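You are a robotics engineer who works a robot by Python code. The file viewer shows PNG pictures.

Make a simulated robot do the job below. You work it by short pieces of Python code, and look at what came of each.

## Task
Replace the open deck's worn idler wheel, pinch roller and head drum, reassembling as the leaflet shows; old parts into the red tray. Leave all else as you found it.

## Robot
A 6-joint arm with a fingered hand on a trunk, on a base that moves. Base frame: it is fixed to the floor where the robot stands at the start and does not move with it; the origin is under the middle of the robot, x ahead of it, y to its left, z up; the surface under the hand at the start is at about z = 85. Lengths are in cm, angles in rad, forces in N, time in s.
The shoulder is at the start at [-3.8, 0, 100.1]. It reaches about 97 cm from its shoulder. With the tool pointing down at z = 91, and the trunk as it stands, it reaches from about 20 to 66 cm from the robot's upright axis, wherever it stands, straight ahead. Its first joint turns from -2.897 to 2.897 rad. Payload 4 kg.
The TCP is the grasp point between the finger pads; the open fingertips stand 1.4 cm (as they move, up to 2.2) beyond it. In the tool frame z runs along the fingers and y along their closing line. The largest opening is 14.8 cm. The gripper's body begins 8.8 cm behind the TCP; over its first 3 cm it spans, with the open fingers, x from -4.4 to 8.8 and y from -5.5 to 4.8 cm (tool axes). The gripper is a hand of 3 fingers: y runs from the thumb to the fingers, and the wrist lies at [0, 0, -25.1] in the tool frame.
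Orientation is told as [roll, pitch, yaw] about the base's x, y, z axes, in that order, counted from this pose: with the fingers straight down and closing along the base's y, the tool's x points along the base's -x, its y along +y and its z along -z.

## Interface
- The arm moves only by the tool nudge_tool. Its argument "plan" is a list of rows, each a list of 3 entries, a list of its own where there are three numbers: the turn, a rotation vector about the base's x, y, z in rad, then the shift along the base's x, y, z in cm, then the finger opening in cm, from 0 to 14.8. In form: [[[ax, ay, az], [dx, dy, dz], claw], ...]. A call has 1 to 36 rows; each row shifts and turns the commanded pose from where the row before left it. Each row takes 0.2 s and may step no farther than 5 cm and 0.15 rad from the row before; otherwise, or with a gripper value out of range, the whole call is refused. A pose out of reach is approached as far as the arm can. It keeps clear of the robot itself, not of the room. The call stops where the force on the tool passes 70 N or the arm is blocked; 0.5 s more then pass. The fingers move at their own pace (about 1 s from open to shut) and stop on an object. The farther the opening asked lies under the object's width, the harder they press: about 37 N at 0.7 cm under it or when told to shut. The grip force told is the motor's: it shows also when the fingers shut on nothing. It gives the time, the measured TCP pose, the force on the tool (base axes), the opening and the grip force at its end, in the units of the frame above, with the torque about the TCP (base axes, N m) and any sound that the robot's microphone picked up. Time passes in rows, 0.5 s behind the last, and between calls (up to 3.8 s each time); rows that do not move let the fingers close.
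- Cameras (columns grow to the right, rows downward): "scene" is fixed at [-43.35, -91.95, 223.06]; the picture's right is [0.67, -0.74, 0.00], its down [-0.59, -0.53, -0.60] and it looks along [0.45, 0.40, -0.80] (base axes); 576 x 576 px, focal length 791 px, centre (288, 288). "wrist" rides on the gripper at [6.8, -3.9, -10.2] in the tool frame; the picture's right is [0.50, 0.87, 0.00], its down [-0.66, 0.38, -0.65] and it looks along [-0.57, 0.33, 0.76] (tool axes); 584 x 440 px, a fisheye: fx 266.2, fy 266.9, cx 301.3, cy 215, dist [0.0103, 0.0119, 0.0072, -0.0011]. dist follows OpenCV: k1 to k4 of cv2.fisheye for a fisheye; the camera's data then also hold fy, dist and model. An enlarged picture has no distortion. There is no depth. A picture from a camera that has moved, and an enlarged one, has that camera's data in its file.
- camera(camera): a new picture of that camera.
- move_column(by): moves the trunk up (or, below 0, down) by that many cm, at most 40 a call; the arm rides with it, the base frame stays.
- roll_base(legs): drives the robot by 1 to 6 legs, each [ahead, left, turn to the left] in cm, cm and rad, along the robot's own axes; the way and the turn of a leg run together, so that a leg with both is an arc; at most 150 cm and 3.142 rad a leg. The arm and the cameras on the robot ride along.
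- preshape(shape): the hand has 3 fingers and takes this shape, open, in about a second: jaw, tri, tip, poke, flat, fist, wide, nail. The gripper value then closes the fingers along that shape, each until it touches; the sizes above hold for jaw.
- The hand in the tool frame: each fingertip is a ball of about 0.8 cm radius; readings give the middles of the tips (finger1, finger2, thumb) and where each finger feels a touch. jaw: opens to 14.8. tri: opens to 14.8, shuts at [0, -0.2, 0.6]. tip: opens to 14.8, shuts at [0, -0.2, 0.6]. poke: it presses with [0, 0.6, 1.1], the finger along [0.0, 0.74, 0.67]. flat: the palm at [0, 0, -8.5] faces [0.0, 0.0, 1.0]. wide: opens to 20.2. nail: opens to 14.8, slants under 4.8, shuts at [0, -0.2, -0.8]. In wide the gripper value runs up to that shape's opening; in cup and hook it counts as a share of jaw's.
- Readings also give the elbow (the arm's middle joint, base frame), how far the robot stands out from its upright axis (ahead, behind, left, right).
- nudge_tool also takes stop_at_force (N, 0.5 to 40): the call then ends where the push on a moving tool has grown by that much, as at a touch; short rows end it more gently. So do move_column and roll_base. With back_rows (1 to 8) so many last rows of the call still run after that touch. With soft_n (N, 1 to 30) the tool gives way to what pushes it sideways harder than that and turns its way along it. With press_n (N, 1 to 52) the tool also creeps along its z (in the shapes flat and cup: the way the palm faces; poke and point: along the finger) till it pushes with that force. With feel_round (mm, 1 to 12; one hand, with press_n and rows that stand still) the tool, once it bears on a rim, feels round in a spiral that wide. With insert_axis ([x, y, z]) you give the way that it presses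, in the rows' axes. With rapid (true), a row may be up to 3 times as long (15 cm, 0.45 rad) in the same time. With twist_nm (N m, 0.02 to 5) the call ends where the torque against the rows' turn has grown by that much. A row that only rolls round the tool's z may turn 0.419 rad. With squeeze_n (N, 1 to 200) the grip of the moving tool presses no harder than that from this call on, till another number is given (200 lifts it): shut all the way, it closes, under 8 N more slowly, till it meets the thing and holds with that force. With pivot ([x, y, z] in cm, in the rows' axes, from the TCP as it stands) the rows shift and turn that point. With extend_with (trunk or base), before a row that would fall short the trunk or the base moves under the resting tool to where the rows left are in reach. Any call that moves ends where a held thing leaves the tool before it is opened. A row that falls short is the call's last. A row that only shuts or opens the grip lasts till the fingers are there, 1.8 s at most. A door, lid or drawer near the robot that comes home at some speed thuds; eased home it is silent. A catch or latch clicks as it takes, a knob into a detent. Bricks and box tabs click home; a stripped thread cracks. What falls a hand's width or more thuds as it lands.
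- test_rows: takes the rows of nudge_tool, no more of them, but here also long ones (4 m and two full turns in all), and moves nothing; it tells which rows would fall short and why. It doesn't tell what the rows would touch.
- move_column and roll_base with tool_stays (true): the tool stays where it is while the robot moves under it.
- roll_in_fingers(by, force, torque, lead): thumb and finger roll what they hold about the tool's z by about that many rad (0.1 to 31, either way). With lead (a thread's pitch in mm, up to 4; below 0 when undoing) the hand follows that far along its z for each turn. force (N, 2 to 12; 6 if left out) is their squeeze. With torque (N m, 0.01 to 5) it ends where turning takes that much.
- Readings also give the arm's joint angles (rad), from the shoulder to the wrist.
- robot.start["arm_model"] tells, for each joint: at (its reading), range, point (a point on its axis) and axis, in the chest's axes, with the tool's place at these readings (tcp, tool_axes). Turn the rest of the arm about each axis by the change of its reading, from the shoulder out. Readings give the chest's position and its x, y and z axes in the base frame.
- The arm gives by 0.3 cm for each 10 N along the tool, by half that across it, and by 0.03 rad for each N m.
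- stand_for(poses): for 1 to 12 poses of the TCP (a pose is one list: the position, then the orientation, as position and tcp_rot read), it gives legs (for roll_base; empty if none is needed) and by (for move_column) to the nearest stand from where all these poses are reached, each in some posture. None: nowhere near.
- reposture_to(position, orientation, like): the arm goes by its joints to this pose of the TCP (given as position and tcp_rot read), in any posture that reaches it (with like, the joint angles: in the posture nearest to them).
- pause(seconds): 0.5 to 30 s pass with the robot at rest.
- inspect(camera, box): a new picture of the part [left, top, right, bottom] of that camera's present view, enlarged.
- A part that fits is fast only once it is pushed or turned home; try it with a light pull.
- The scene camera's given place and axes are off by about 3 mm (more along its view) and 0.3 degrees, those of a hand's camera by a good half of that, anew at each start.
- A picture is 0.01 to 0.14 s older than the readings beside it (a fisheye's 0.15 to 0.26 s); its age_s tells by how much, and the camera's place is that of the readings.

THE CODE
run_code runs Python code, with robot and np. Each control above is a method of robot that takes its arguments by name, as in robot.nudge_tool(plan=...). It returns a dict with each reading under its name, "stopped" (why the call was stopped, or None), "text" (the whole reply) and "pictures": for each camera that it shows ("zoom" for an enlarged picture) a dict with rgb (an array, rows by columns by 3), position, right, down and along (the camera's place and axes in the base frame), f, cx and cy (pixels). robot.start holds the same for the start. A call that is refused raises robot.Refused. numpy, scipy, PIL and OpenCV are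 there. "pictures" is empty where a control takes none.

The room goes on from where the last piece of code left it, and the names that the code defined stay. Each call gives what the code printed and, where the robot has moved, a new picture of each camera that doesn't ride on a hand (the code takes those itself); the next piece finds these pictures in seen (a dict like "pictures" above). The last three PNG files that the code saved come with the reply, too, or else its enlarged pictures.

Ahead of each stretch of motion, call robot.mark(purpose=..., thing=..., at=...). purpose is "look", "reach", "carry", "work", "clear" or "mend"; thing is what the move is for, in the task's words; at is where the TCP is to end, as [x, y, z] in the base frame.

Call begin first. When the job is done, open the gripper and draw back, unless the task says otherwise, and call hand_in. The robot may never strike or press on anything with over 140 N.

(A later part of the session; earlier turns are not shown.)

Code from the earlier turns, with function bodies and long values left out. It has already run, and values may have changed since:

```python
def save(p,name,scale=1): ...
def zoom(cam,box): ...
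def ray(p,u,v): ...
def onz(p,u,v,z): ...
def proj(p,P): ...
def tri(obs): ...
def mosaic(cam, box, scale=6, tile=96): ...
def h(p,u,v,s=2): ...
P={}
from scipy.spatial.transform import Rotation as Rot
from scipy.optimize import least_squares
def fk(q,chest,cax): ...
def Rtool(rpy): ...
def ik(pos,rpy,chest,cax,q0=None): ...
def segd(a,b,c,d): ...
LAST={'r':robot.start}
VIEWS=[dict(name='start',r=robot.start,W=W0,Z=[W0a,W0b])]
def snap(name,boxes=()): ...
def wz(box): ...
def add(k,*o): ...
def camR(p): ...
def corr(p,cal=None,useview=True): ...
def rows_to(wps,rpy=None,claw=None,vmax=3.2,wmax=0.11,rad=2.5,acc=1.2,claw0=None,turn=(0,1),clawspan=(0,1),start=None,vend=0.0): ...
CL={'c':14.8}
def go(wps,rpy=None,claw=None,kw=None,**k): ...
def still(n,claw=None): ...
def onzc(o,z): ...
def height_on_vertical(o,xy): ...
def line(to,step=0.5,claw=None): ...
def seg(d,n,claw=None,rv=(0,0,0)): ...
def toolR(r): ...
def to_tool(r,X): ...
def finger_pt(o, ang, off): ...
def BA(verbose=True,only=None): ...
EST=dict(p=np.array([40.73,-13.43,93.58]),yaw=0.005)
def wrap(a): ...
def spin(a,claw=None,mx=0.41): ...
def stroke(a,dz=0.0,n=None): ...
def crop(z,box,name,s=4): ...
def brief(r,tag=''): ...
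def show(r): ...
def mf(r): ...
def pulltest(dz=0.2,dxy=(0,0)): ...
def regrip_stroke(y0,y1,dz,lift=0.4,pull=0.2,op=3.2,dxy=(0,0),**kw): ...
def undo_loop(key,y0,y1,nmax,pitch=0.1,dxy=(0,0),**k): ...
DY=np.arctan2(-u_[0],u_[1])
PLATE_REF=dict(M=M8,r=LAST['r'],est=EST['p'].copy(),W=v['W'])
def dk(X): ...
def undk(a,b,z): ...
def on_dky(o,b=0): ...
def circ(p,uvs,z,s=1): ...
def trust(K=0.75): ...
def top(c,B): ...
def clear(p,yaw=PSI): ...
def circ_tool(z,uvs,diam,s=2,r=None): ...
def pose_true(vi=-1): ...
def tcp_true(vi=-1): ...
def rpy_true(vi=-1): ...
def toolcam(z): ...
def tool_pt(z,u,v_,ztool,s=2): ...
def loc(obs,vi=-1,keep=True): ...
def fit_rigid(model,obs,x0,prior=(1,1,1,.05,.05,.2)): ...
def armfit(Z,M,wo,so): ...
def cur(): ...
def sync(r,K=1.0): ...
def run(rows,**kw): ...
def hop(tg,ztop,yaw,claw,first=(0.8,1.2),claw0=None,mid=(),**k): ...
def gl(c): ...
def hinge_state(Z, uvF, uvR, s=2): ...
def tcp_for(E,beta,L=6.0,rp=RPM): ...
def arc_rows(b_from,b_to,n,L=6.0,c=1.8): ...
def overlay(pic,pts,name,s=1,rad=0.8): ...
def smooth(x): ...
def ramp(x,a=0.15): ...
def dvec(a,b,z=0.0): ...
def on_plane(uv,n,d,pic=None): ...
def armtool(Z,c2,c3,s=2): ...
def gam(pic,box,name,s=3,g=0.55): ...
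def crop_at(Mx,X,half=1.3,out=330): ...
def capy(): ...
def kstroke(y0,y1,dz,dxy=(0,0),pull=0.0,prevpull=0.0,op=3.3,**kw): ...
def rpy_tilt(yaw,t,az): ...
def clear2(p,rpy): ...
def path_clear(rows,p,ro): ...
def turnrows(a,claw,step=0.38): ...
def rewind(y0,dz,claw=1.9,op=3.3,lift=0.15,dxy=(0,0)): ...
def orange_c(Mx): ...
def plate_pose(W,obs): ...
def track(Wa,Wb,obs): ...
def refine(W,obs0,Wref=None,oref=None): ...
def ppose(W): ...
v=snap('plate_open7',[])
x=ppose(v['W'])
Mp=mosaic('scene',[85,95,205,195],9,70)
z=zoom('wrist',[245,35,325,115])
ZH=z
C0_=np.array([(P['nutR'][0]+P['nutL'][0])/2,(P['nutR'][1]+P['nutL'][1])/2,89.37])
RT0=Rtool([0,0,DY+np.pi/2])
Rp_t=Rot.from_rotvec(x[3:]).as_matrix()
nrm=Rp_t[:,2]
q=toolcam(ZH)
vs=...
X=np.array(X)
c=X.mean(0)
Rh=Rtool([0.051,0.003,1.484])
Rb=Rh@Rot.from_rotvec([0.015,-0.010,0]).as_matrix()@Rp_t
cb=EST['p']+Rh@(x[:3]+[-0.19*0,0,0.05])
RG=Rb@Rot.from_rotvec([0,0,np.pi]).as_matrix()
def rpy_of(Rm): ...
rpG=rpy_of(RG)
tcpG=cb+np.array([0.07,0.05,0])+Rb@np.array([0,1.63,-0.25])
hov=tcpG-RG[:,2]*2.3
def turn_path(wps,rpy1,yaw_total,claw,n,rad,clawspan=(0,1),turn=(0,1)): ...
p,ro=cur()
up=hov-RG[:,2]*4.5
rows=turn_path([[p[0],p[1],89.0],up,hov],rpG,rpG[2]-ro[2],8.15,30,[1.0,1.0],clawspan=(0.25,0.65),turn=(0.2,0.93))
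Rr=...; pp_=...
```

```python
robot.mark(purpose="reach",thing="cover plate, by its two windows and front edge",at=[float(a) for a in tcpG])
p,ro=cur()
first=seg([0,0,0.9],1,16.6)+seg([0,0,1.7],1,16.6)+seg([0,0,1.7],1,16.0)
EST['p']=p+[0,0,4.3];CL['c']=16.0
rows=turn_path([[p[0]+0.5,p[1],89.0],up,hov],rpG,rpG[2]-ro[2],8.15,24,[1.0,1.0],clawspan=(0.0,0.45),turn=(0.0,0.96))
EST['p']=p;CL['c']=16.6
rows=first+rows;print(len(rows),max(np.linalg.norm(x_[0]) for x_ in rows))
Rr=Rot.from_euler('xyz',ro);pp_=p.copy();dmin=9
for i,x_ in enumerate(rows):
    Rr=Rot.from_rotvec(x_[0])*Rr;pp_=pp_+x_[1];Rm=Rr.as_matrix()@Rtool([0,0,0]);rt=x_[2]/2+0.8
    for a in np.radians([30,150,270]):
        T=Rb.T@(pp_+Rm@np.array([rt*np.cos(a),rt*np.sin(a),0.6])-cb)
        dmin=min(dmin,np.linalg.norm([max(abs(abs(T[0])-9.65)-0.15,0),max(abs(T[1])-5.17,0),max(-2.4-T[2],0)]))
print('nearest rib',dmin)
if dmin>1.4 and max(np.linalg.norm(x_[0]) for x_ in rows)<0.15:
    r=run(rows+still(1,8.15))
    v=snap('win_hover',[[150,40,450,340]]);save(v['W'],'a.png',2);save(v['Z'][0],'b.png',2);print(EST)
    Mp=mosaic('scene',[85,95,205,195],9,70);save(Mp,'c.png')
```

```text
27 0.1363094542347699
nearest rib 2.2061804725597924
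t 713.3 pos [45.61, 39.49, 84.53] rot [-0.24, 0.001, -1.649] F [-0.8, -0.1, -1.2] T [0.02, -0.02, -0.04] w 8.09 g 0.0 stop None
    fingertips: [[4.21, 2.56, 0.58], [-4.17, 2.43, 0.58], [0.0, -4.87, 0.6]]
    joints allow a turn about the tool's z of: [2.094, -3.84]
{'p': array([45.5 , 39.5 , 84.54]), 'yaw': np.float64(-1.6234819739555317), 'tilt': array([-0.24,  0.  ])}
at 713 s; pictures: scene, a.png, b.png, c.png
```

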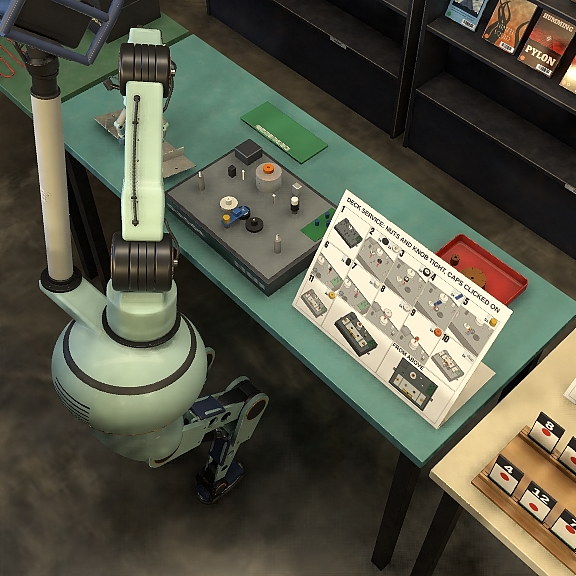

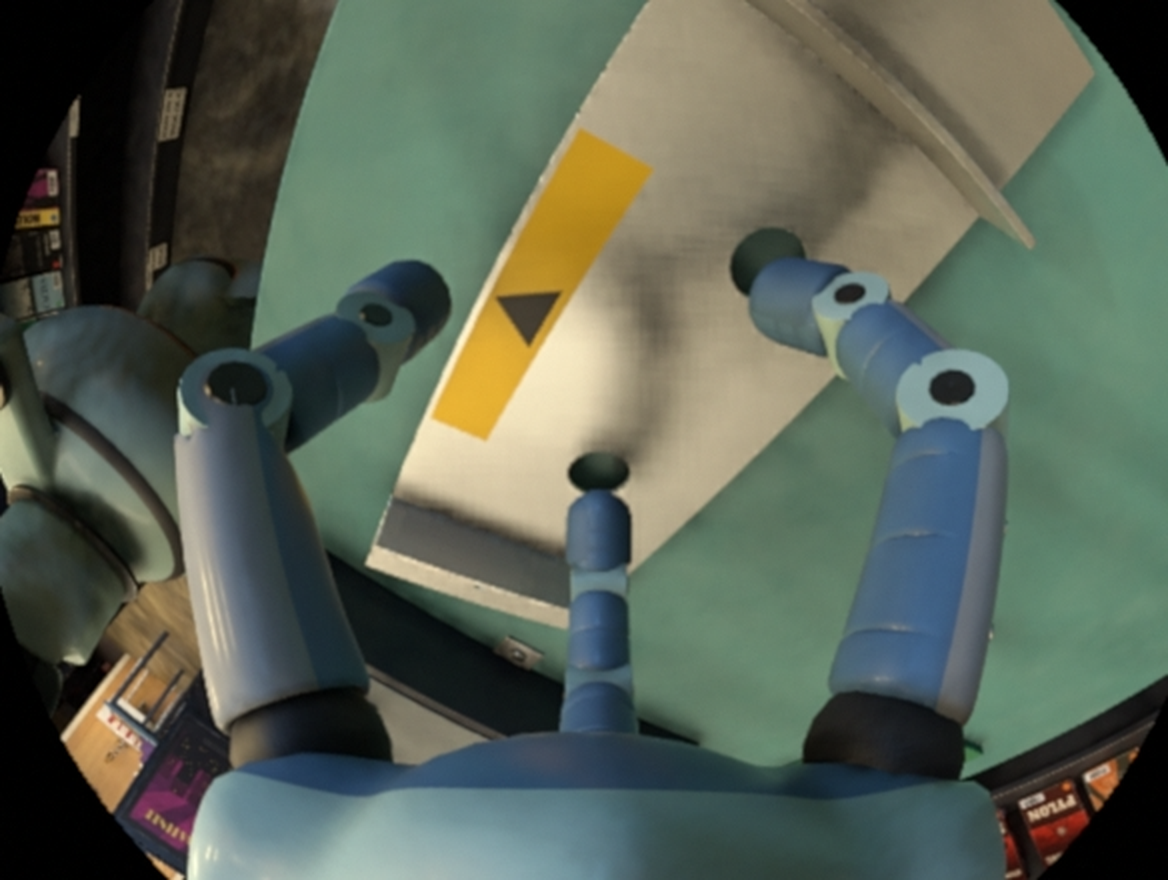

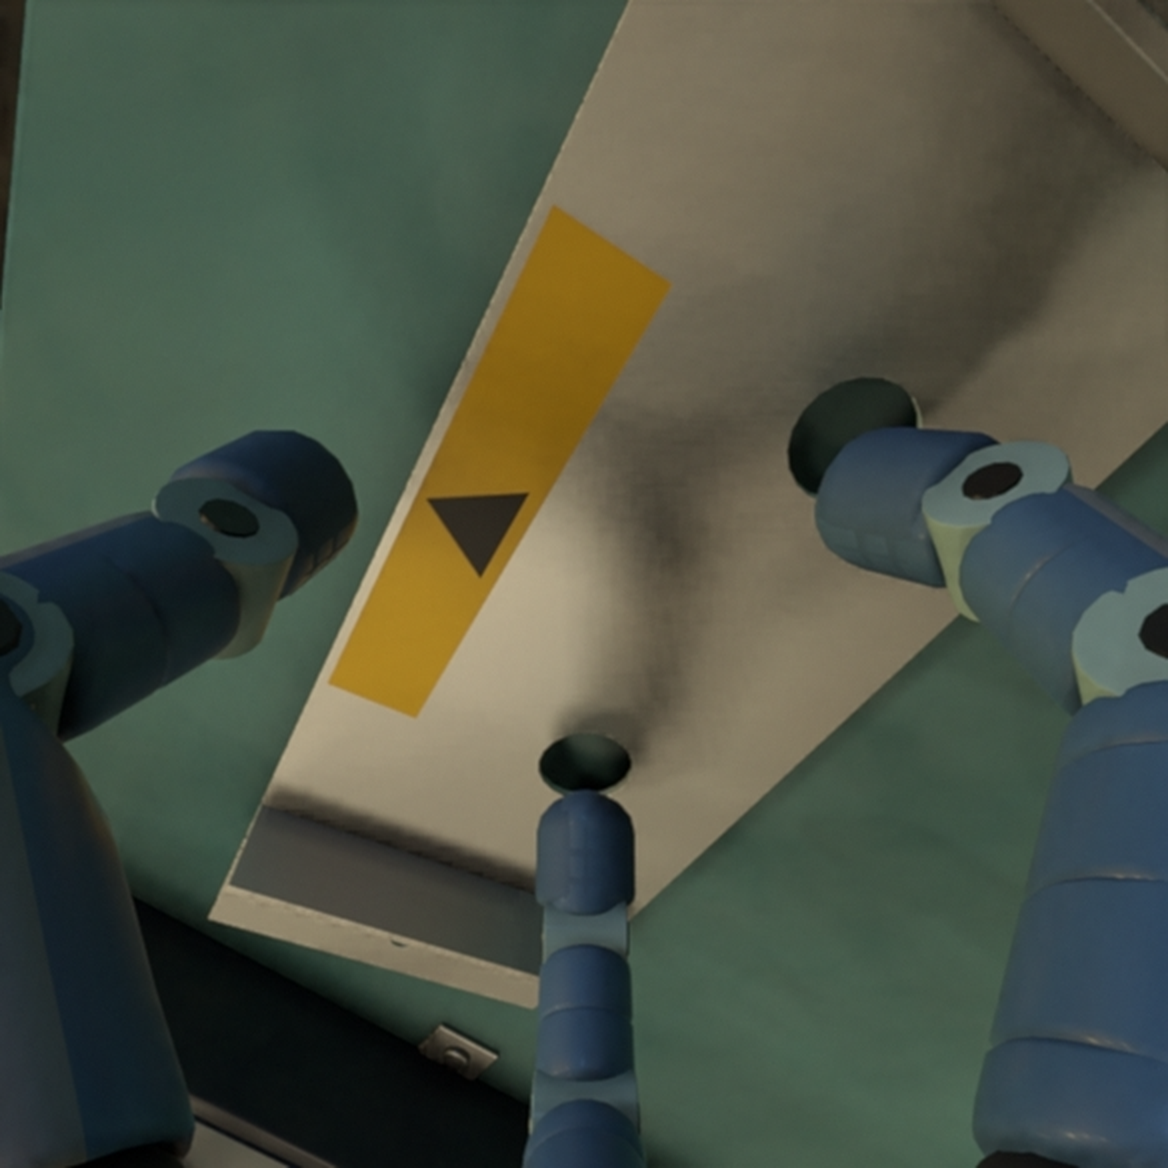

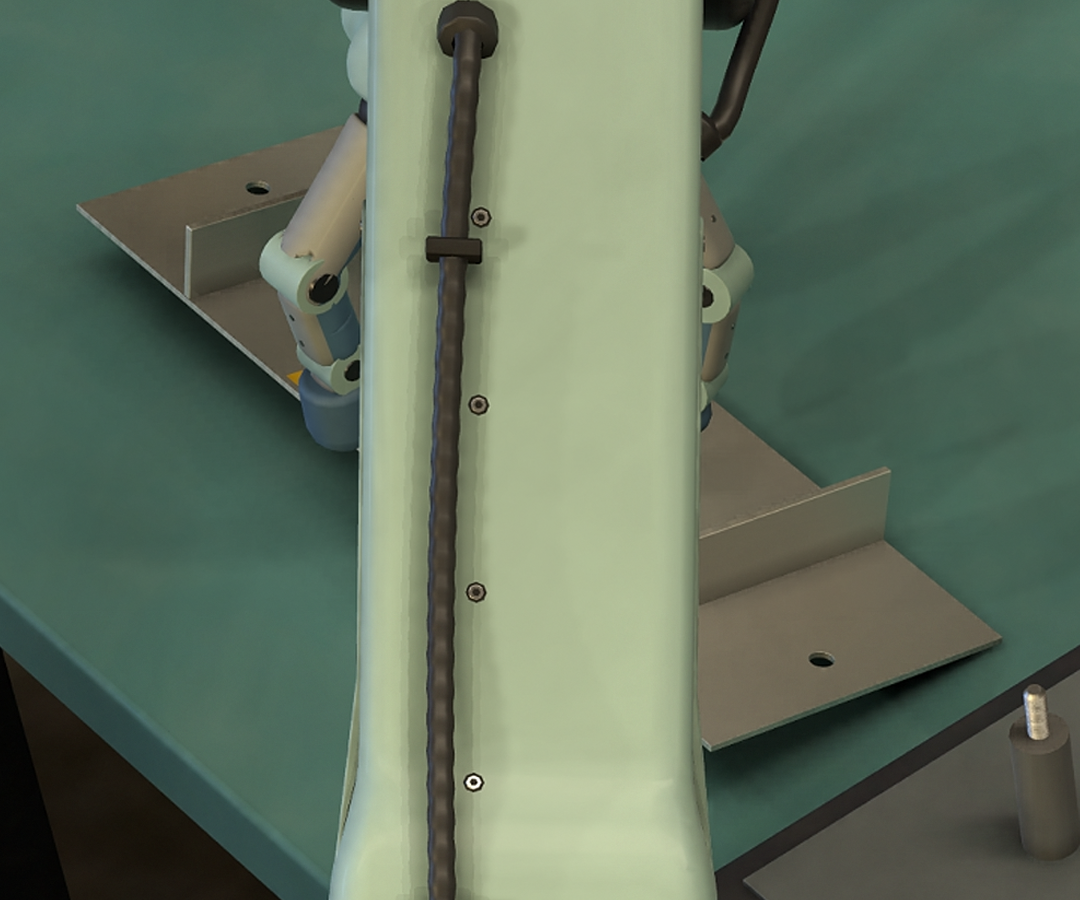

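```python
sync(r);Z=v['Z'][0]
PM={k:RT0.T@(P[k]-C0_) for k in ('holeR','holeL','lab_BR','lab_FR','lab_BL','lab_FL','tri_tip','tri_L','tri_R','plateFR','plateBR','plateFL','plateBL','ribR_F_top','ribL_F_top')}
FL=Rot.from_rotvec([0,0,np.pi]).as_matrix()
def plate_pose2(obs):
    def f(x):
        out=[]
        for k,(pic,u,v_) in obs.items():
            q=toolcam(pic);y=Rot.from_rotvec(x[3:]).as_matrix()@FL@PM[k]+x[:3];e=y-q['position'];out.append(np.cross(e/np.linalg.norm(e),ray(q,u,v_)))
        return np.concatenate(out)
    s=least_squares(f,np.array([0,1.6,2,0,0,0.]));x=s.x;Rr=Rot.from_rotvec(x[3:]).as_matrix()
    print('centre',np.round(x[:3],2),'rot',np.round(x[3:]*1000),'res %.4f'%np.abs(s.fun).max(),'holes',[np.round(Rr@FL@np.array([a,-0.97,0])+x[:3],2) for a in (-4.5,4.5)],'edge',np.round(Rr@FL@np.array([0,5.17,0])+x[:3],2))
    return x
OW=dict(lab_FL=(554,205),lab_BL=(670,284),lab_FR=(328,682),lab_BR=(416,717),tri_tip=(427,499),tri_L=(528,492),tri_R=(481,577),holeR=(585,764),plateFR=(208,917))
ob={k:h(Z,*uv) for k,uv in OW.items()};ob['plateBL']=h(v['W'],1093,72)
x=plate_pose2(ob)
Rr=Rot.from_rotvec(x[3:]).as_matrix();q=toolcam(Z);X=[]
for u,v_ in [(789,452),(800,415),(830,387),(868,377),(903,384),(920,410),(795,478),(812,494)]:
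    d=ray(q,(u+.5)/2-.5,(v_+.5)/2-.5);t_=((x[:3]-q['position'])@Rr[:,2])/(d@Rr[:,2]);X.append(q['position']+t_*d)
X=np.array(X);s=least_squares(lambda c:np.linalg.norm(X[:,:2]-c,axis=1)-1.105,[4.5,2.6]);print('near window',s.x,np.abs(s.fun).max())
```

```text
centre [-0.04  1.67  2.53] rot [26. 12.  4.] res 0.0012 holes [array([4.46, 2.66, 2.51]), array([-4.54,  2.62,  2.61])] edge [-0.02 -3.49  2.4 ]
near window [4.48 2.72] 0.026442327013741718
at 713 s; pictures: none, as the robot has not moved
```

```python
import inspect as _i
print(cur()); print(RG, rpG, tcpG)
s=snap('now',[[150,40,450,340]])
```

```text
(array([45.61, 39.49, 84.53]), array([-0.24,  0.  , -1.65]))
[[ 0.07  0.97 -0.24]
 [ 1.   -0.07  0.02]
 [-0.   -0.24 -0.97]] [-0.24 -0.   -1.65] [44.88 39.54 82.32]
at 713 s; pictures: 1418_zoom.png
```

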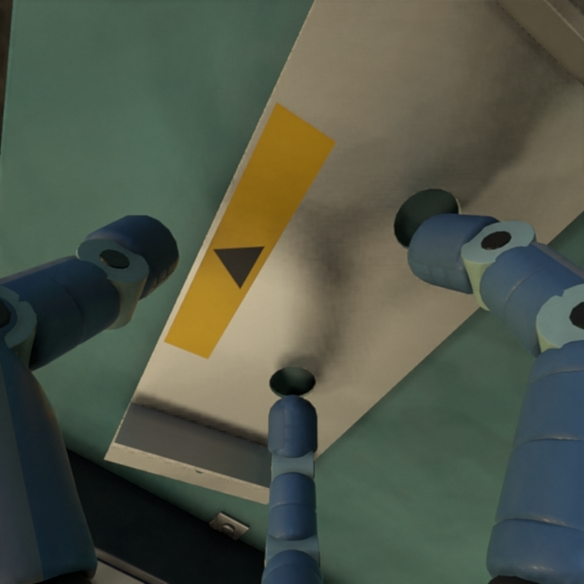

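```python
print(LAST['r']['text'])
print(inspect_src if 'inspect_src' in globals() else '')
R_=Rot.from_euler('xyz',LAST['r']['tcp_rot']).as_matrix()@np.diag([-1,1,-1]);print(np.round(R_,3)); print(np.round(Rtool(LAST['r']['tcp_rot']),3))
```

```text
t: 713.3
position: [45.61, 39.49, 84.53]
tcp_rot: [-0.24, 0.001, -1.649]
ft_force: [-0.8, -0.1, -1.2]
ft_torque: [0.02, -0.02, -0.04]
grip_width: 8.09
grasp_force: 0.0
shape: wide
fingertips: [[4.21, 2.56, 0.58], [-4.17, 2.43, 0.58], [0.0, -4.87, 0.6]]
joint angles: [-0.852, 0.618, 0.0, 1.408, 0.049, 1.129, 0.906]
elbow: [32.64, 14.58, 124.61]
joints allow a turn about the tool's z of: [2.094, -3.84]
trunk travel left (down, up): [-15.0, 16.7]
robot x, y, heading: [14.72, -3.97, -0.006]
stands out: [42.8, 31.6, 53.2, 26.0]
chest position: [8.16, -4.07, 100.67]
chest axes: [[0.9806, -0.0026, -0.1961], [0.0026, 1.0, 0.0001], [0.1961, -0.0006, 0.9806]]

[[ 0.08  0.97 -0.24]
 [ 1.   -0.08  0.02]
 [ 0.   -0.24 -0.97]]
[[ 0.08  0.97 -0.24]
 [ 1.   -0.08  0.02]
 [ 0.   -0.24 -0.97]]
at 713 s; pictures: none, as the robot has not moved
```

```python
R_=Rtool(LAST['r']['tcp_rot'])
d=R_@np.array([-0.03,0.07,2.25])
p,_=cur()
robot.mark(purpose='reach',thing='plate',at=(p+d).tolist())
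rows=seg(R_@np.array([-0.03,0.07,0.9]),2)+seg(R_@np.array([0,0,1.35]),6)
r=run(rows,stop_at_force=3)
print(r['text'])
s=snap('win_in',[[150,40,450,340]])
```

```text
t 715.4 pos [45.02, 39.57, 82.27] rot [-0.239, -0.001, -1.651] F [0.3, 0.3, -0.2] T [0.02, 0.02, 0.02] w 8.1 g 0.0 stop None
    fingertips: [[4.21, 2.56, 0.58], [-4.17, 2.43, 0.58], [0.0, -4.87, 0.6]]
    joints allow a turn about the tool's z of: [2.094, -3.84]
t: 715.4
position: [45.02, 39.57, 82.27]
tcp_rot: [-0.239, -0.001, -1.651]
ft_force: [0.3, 0.3, -0.2]
ft_torque: [0.02, 0.02, 0.02]
grip_width: 8.1
grasp_force: 0.0
shape: wide
fingertips: [[4.21, 2.56, 0.58], [-4.17, 2.43, 0.58], [0.0, -4.87, 0.6]]
joint angles: [-0.853, 0.639, 0.0, 1.442, 0.049, 1.077, 0.902]
elbow: [32.59, 14.92, 123.83]
joints allow a turn about the tool's z of: [2.094, -3.84]
trunk travel left (down, up): [-15.0, 16.7]
robot x, y, heading: [14.72, -3.97, -0.006]
stands out: [42.3, 31.6, 53.2, 26.0]
chest position: [8.16, -4.06, 100.67]
chest axes: [[0.9806, -0.0026, -0.196], [0.0026, 1.0, 0.0], [0.196, -0.0005, 0.9806]]
at 715 s; pictures: scene, 1421_zoom.png
```

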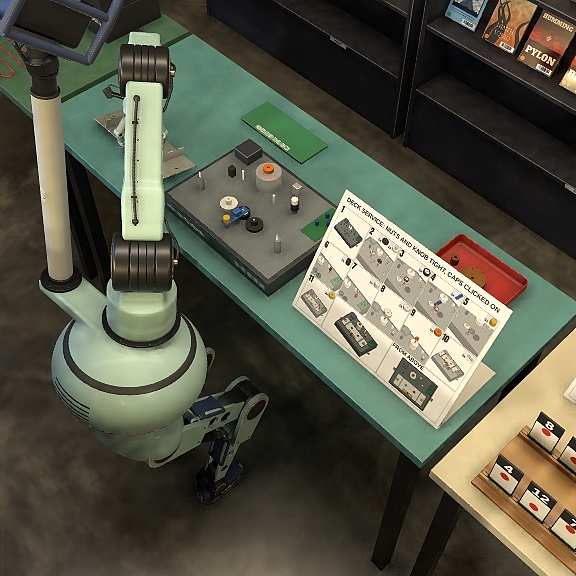

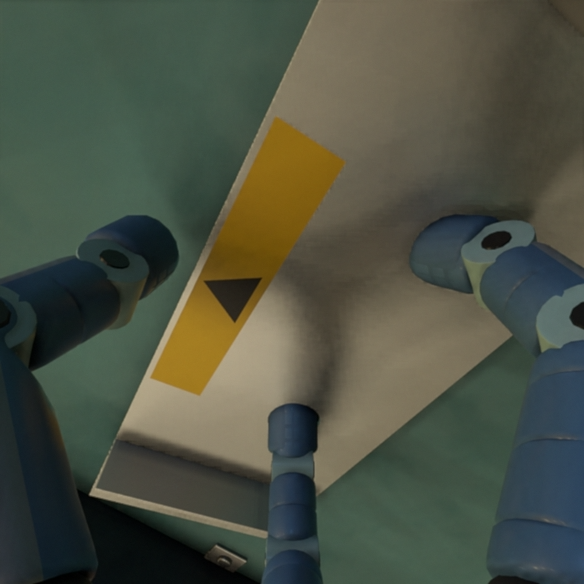

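```python
print({k:(round(v[1],1),round(v[2],1)) for k,v in OW.items()})
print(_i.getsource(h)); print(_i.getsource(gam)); print(PM)
Z=s['Z'][0];print(Z['rgb'].shape)
save(Z,'w1',2)
```

```text
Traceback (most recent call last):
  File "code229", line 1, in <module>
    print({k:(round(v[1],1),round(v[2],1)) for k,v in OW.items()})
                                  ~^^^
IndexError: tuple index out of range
at 715 s; pictures: none, as the robot has not moved
```

```python
print(OW)
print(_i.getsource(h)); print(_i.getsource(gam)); print(PM)
Z=s['Z'][0];print(Z['rgb'].shape)
save(Z,'w1',2)
```

```text
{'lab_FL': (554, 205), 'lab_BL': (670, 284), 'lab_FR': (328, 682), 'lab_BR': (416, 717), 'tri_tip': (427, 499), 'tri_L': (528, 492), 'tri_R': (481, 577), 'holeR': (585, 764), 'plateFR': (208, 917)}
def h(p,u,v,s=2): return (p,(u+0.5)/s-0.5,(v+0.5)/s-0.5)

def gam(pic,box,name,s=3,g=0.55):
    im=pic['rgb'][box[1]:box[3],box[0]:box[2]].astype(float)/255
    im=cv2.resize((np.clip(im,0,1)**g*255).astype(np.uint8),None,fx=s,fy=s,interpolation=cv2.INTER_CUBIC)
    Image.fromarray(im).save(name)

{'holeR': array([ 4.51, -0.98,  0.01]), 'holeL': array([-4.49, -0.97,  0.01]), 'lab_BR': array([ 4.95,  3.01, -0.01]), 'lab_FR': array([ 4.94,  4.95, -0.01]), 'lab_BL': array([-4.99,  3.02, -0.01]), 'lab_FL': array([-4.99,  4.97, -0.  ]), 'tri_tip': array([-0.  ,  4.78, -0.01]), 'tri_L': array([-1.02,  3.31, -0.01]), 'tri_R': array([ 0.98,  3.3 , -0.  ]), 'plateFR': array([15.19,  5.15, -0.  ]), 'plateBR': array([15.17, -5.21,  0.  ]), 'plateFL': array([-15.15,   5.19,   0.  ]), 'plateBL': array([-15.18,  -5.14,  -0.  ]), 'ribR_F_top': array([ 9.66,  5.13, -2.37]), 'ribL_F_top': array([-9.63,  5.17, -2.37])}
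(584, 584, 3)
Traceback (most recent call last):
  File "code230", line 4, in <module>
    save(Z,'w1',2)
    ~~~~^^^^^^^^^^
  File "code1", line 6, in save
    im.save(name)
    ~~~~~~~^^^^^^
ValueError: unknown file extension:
at 715 s; pictures: none, as the robot has not moved
```

```python
save(Z,'w1.png',2)
```

```text
at 715 s; pictures: w1.png
```

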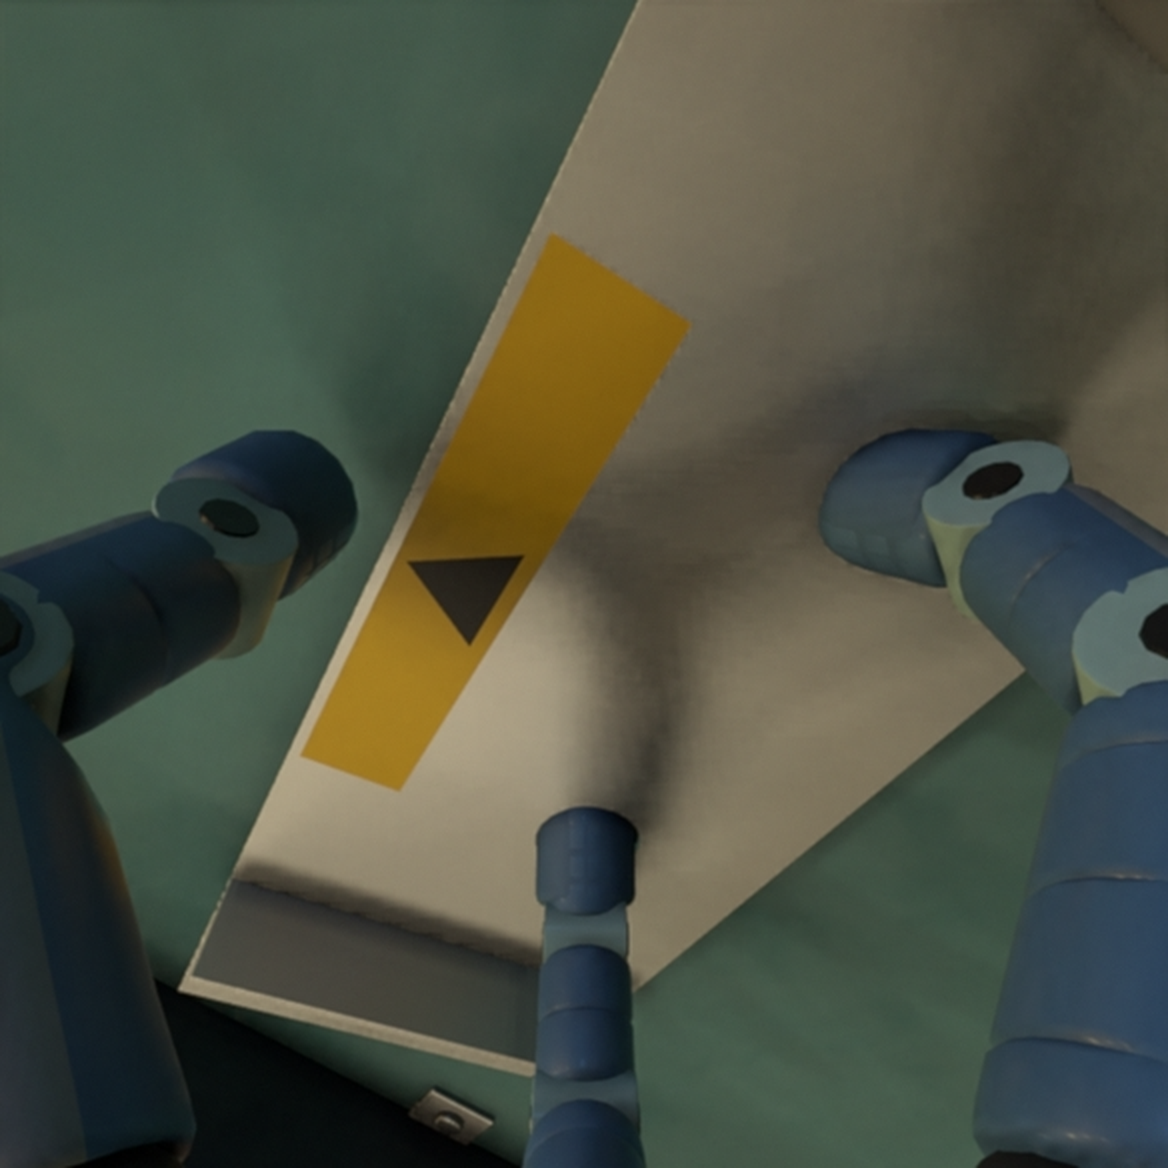

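```python
O2={'lab_FL':(551,233),'lab_BL':(690,324),'lab_FR':(301,755),'lab_BR':(400,791),'tri_tip':(408,562),'tri_L':(525,556),'tri_R':(470,646),'plateFR':(179,991)}
x=plate_pose2({k:h(Z,*v) for k,v in O2.items()})
```

```text
centre [0.04 1.7  0.19] rot [-4.  8.  4.] res 0.0016 holes [array([4.54, 2.69, 0.15]), array([-4.46,  2.65,  0.22])] edge [ 0.06 -3.47  0.21]
at 715 s; pictures: none, as the robot has not moved
```

```python
r=run(still(1,7.8)+still(1,7.45)+still(1,7.1)+still(2,6.8),squeeze_n=10)
print(r['text'])
s=snap('win_closed',[[150,40,450,340]]);Z=s['Z'][0];save(Z,'w1.png',2)
```

```text
t 716.7 pos [45.03, 39.58, 82.25] rot [-0.239, -0.001, -1.651] F [0.5, -0.2, -0.1] T [0.01, -0.04, -0.04] w 7.19 g 10.3 stop None
    mean force: [0.41, 0.1, -0.09]
    fingertips: [[4.03, 2.27, 0.63], [-3.89, 2.07, 0.67], [0.04, -4.23, 0.49]]
    touch: [[3.49, 2.09, 0.6], [-3.48, 2.05, 0.59], [-0.01, -3.58, 0.51]]
    joints allow a turn about the tool's z of: [2.094, -3.84]
t: 716.7
position: [45.03, 39.58, 82.25]
tcp_rot: [-0.239, -0.001, -1.651]
ft_force: [0.5, -0.2, -0.1]
mean force: [0.41, 0.1, -0.09]
ft_torque: [0.01, -0.04, -0.04]
grip_width: 7.19
grasp_force: 10.3
shape: wide
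fingertips: [[4.03, 2.27, 0.63], [-3.89, 2.07, 0.67], [0.04, -4.23, 0.49]]
touch: [[3.49, 2.09, 0.6], [-3.48, 2.05, 0.59], [-0.01, -3.58, 0.51]]
joint angles: [-0.853, 0.639, 0.0, 1.442, 0.049, 1.077, 0.902]
elbow: [32.59, 14.92, 123.83]
joints allow a turn about the tool's z of: [2.094, -3.84]
trunk travel left (down, up): [-15.0, 16.7]
robot x, y, heading: [14.72, -3.97, -0.006]
stands out: [42.3, 31.6, 53.2, 26.0]
chest position: [8.17, -4.06, 100.67]
chest axes: [[0.9806, -0.0026, -0.1961], [0.0026, 1.0, 0.0], [0.1961, -0.0005, 0.9806]]
at 717 s; pictures: scene, w1.png
```

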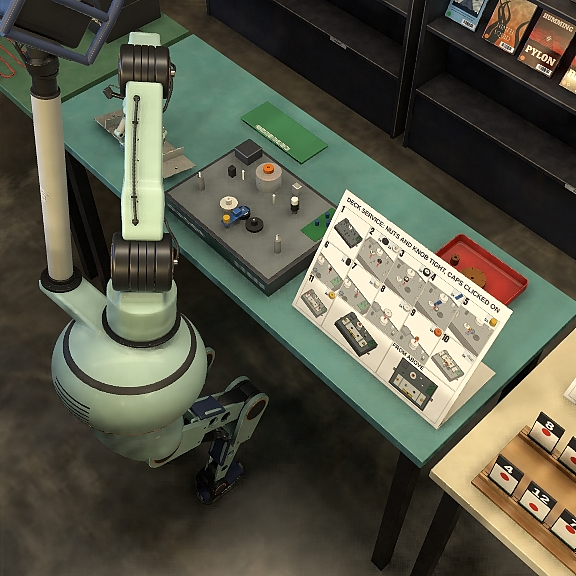

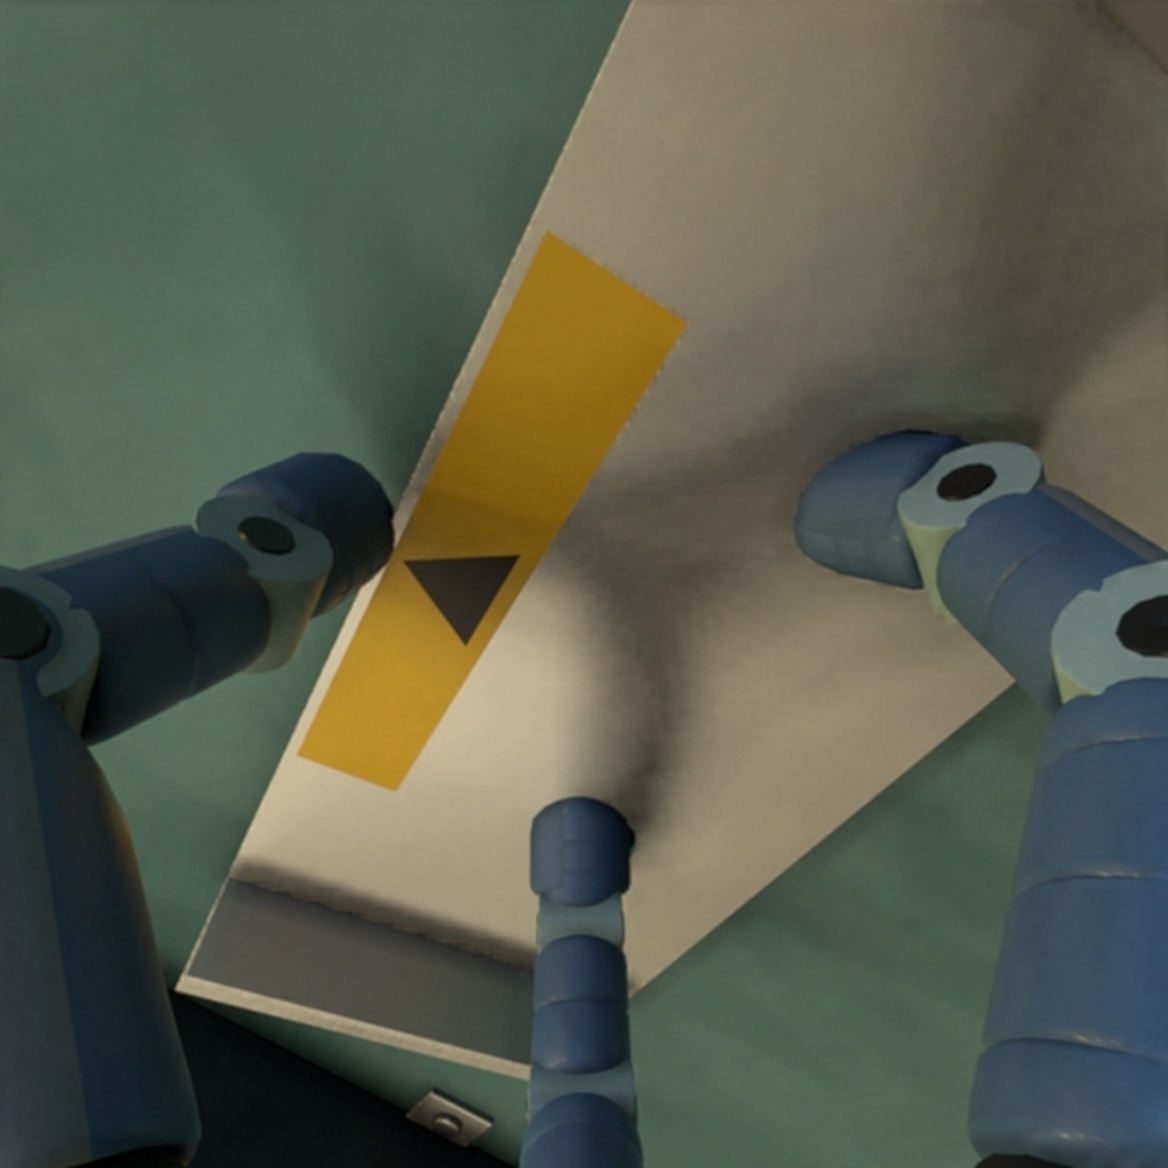

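```python
robot.mark(purpose='carry',thing='plate',at=[40.1,0.12,89.6])
r=run(seg([0,0,0.3],2)+seg([0,0,0.9],3)+still(2))
s=snap('win_lift',[[150,40,450,340]]);Z=s['Z'][0];save(Z,'w1.png',2)
```

```text
t 718.2 pos [45.14, 39.63, 83.43] rot [-0.241, 0.001, -1.647] F [-0.7, 0.7, -2.2] T [-0.01, 0.05, 0.02] w 7.19 g 9.8 stop None
    mean force: [0.63, -0.54, -1.66]
    fingertips: [[4.01, 2.05, 0.61], [-3.9, 2.21, 0.65], [0.04, -4.23, 0.49]]
    touch: [[3.6, 2.14, 0.56], [-3.47, 2.08, 0.68], [-0.12, -3.54, 0.44]]
    joints allow a turn about the tool's z of: [2.094, -3.84]
at 718 s; pictures: scene, w1.png
```

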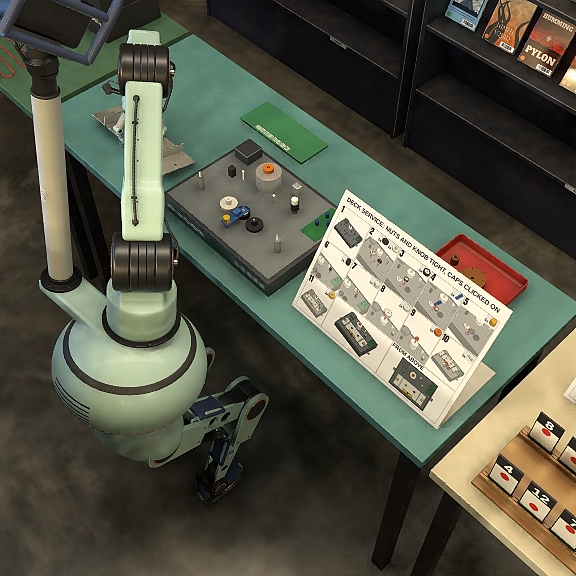

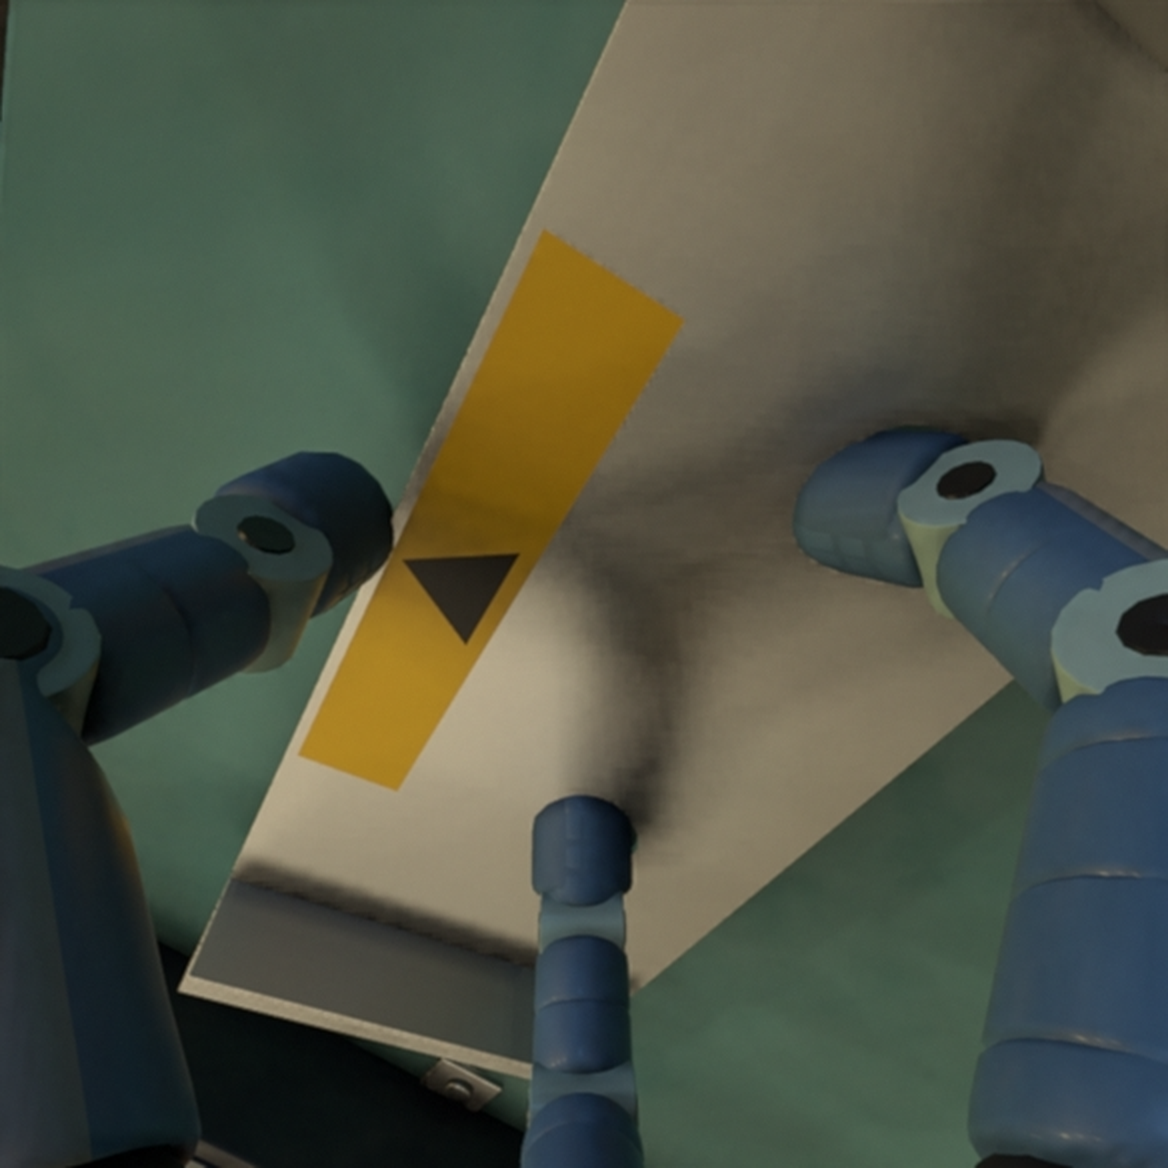

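```python
O3={'lab_FL':(544,229),'lab_BL':(683,321),'lab_FR':(299,754),'lab_BR':(398,790),'tri_tip':(404,560),'tri_L':(520,554),'tri_R':(466,644),'plateFR':(178,991)}
xP=plate_pose2({k:h(Z,*v) for k,v in O3.items()})
ZP_lift=Z
print(FL)
print(PLATE_REF.keys())
print(np.arctan2(-(P['nutL'][0]-P['nutR'][0]),P['nutL'][1]-P['nutR'][1]),P['nutL'],P['nutR'])
Mz=mosaic('scene',[85,95,205,195],9,70);save(Mz,'m.png',1)
```

```text
centre [0.04 1.63 0.19] rot [-12.   5.   0.] res 0.0013 holes [array([4.53, 2.6 , 0.16]), array([-4.47,  2.6 ,  0.21])] edge [ 0.04 -3.54  0.26]
[[-1. -0.  0.]
 [ 0. -1.  0.]
 [ 0.  0.  1.]]
dict_keys(['M', 'r', 'est', 'W'])
-0.08007611786170378 [42.8  13.42 90.76] [ 40.64 -13.45  90.77]
at 718 s; pictures: m.png
```

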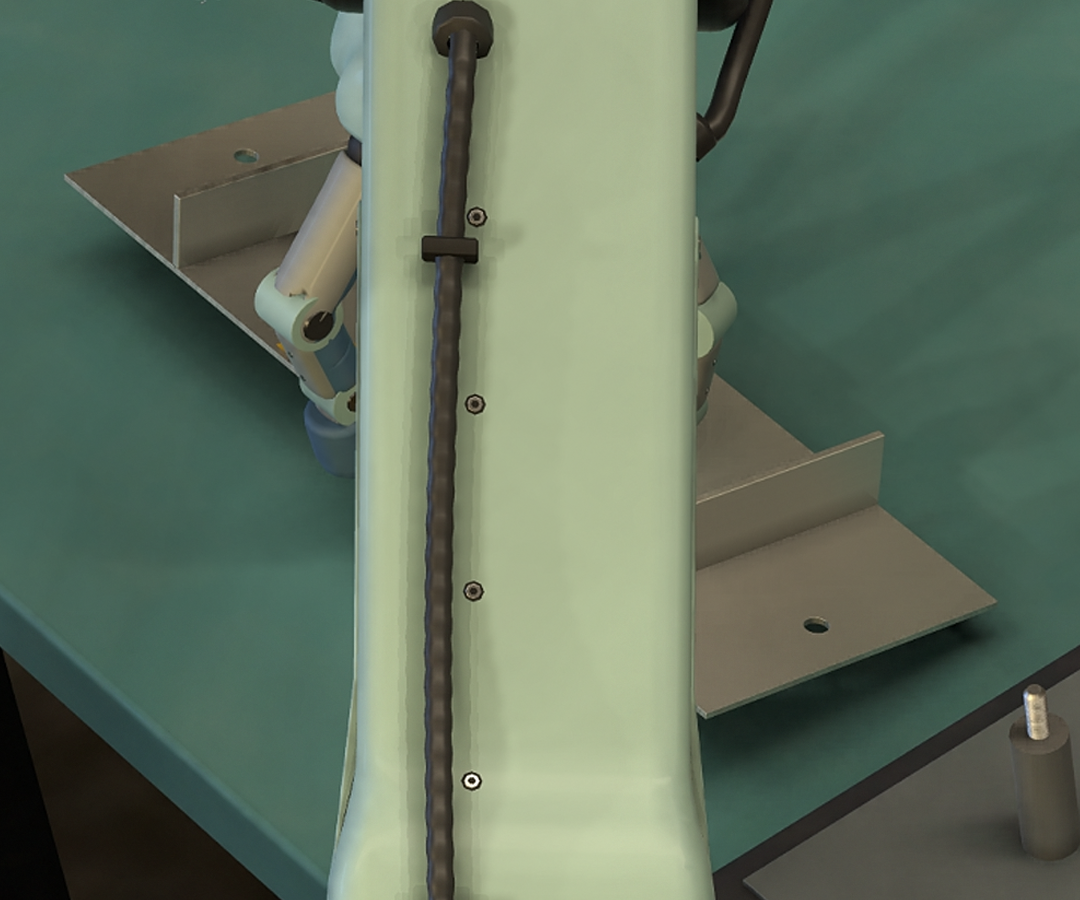

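```python
Rt=Rtool([0,0,-1.651]);cs=0.5*(P['nutL']+P['nutR'])
tP=np.array([cs[0],cs[1],0])-Rt@np.array([0.04,1.63,0]);tP[2]=92.05;print(tP)
p,_=cur()
rows=rows_to([[44.8,39.0,94.6],[tP[0],tP[1],94.6],tP],[0,0,-1.651],None,vmax=2.8,acc=0.6,rad=[6,2.2],turn=(0.05,0.4))
pp=p+np.cumsum([x[1] for x in rows],0);print(len(rows));print(np.round(pp,1).tolist())
print(robot.test_rows(plan=rows)['text'])
```

```text
[40.09  0.08 92.05]
23
[[45.1, 39.6, 83.8], [45.1, 39.5, 84.7], [45.0, 39.4, 86.3], [45.0, 39.3, 88.4], [44.9, 38.9, 91.0], [44.6, 37.4, 93.2], [44.3, 35.0, 94.4], [44.0, 32.3, 94.6], [43.7, 29.6, 94.6], [43.3, 26.9, 94.6], [43.0, 24.2, 94.6], [42.7, 21.5, 94.6], [42.4, 18.8, 94.6], [42.0, 16.1, 94.6], [41.7, 13.4, 94.6], [41.4, 10.7, 94.6], [41.1, 8.0, 94.6], [40.7, 5.3, 94.6], [40.4, 2.8, 94.6], [40.2, 0.9, 94.2], [40.1, 0.1, 93.1], [40.1, 0.1, 92.3], [40.1, 0.1, 92.1]]
every row is in reach
fingertips at the last pose, as now bent (base frame): [[42.4, 3.9, 91.5], [41.9, -4.0, 91.5], [35.8, 0.4, 91.6]]
at 718 s; pictures: scene
```

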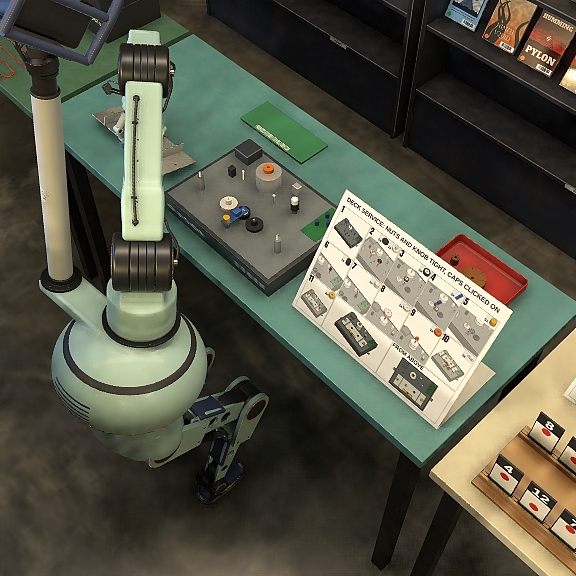

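```python
r=run(rows+still(2))
s=snap('plate_hover',[[150,40,450,340]]);Z=s['Z'][0];save(Z,'w1.png',2)
Mz=mosaic('scene',[170,150,320,270],8,90);save(Mz,'m.png',1);save(PLATE_REF['M'],'mref.png',1)
```

```text
t 723.3 pos [40.1, 0.02, 92.24] rot [0.001, -0.003, -1.651] F [-0.4, -0.2, -1.9] T [-0.02, 0.03, -0.01] w 7.15 g 10.0 stop None
    mean force: [-0.39, -0.49, -2.03]
    fingertips: [[3.96, 2.23, 0.56], [-3.9, 2.21, 0.65], [0.03, -4.12, 0.57]]
    touch: [[3.47, 2.17, 0.6], [-3.36, 2.15, 0.61], [-0.01, -3.52, 0.48]]
    joints allow a turn about the tool's z of: [2.618, -3.142]
at 723 s; pictures: scene, w1.png, m.png, mref.png
```

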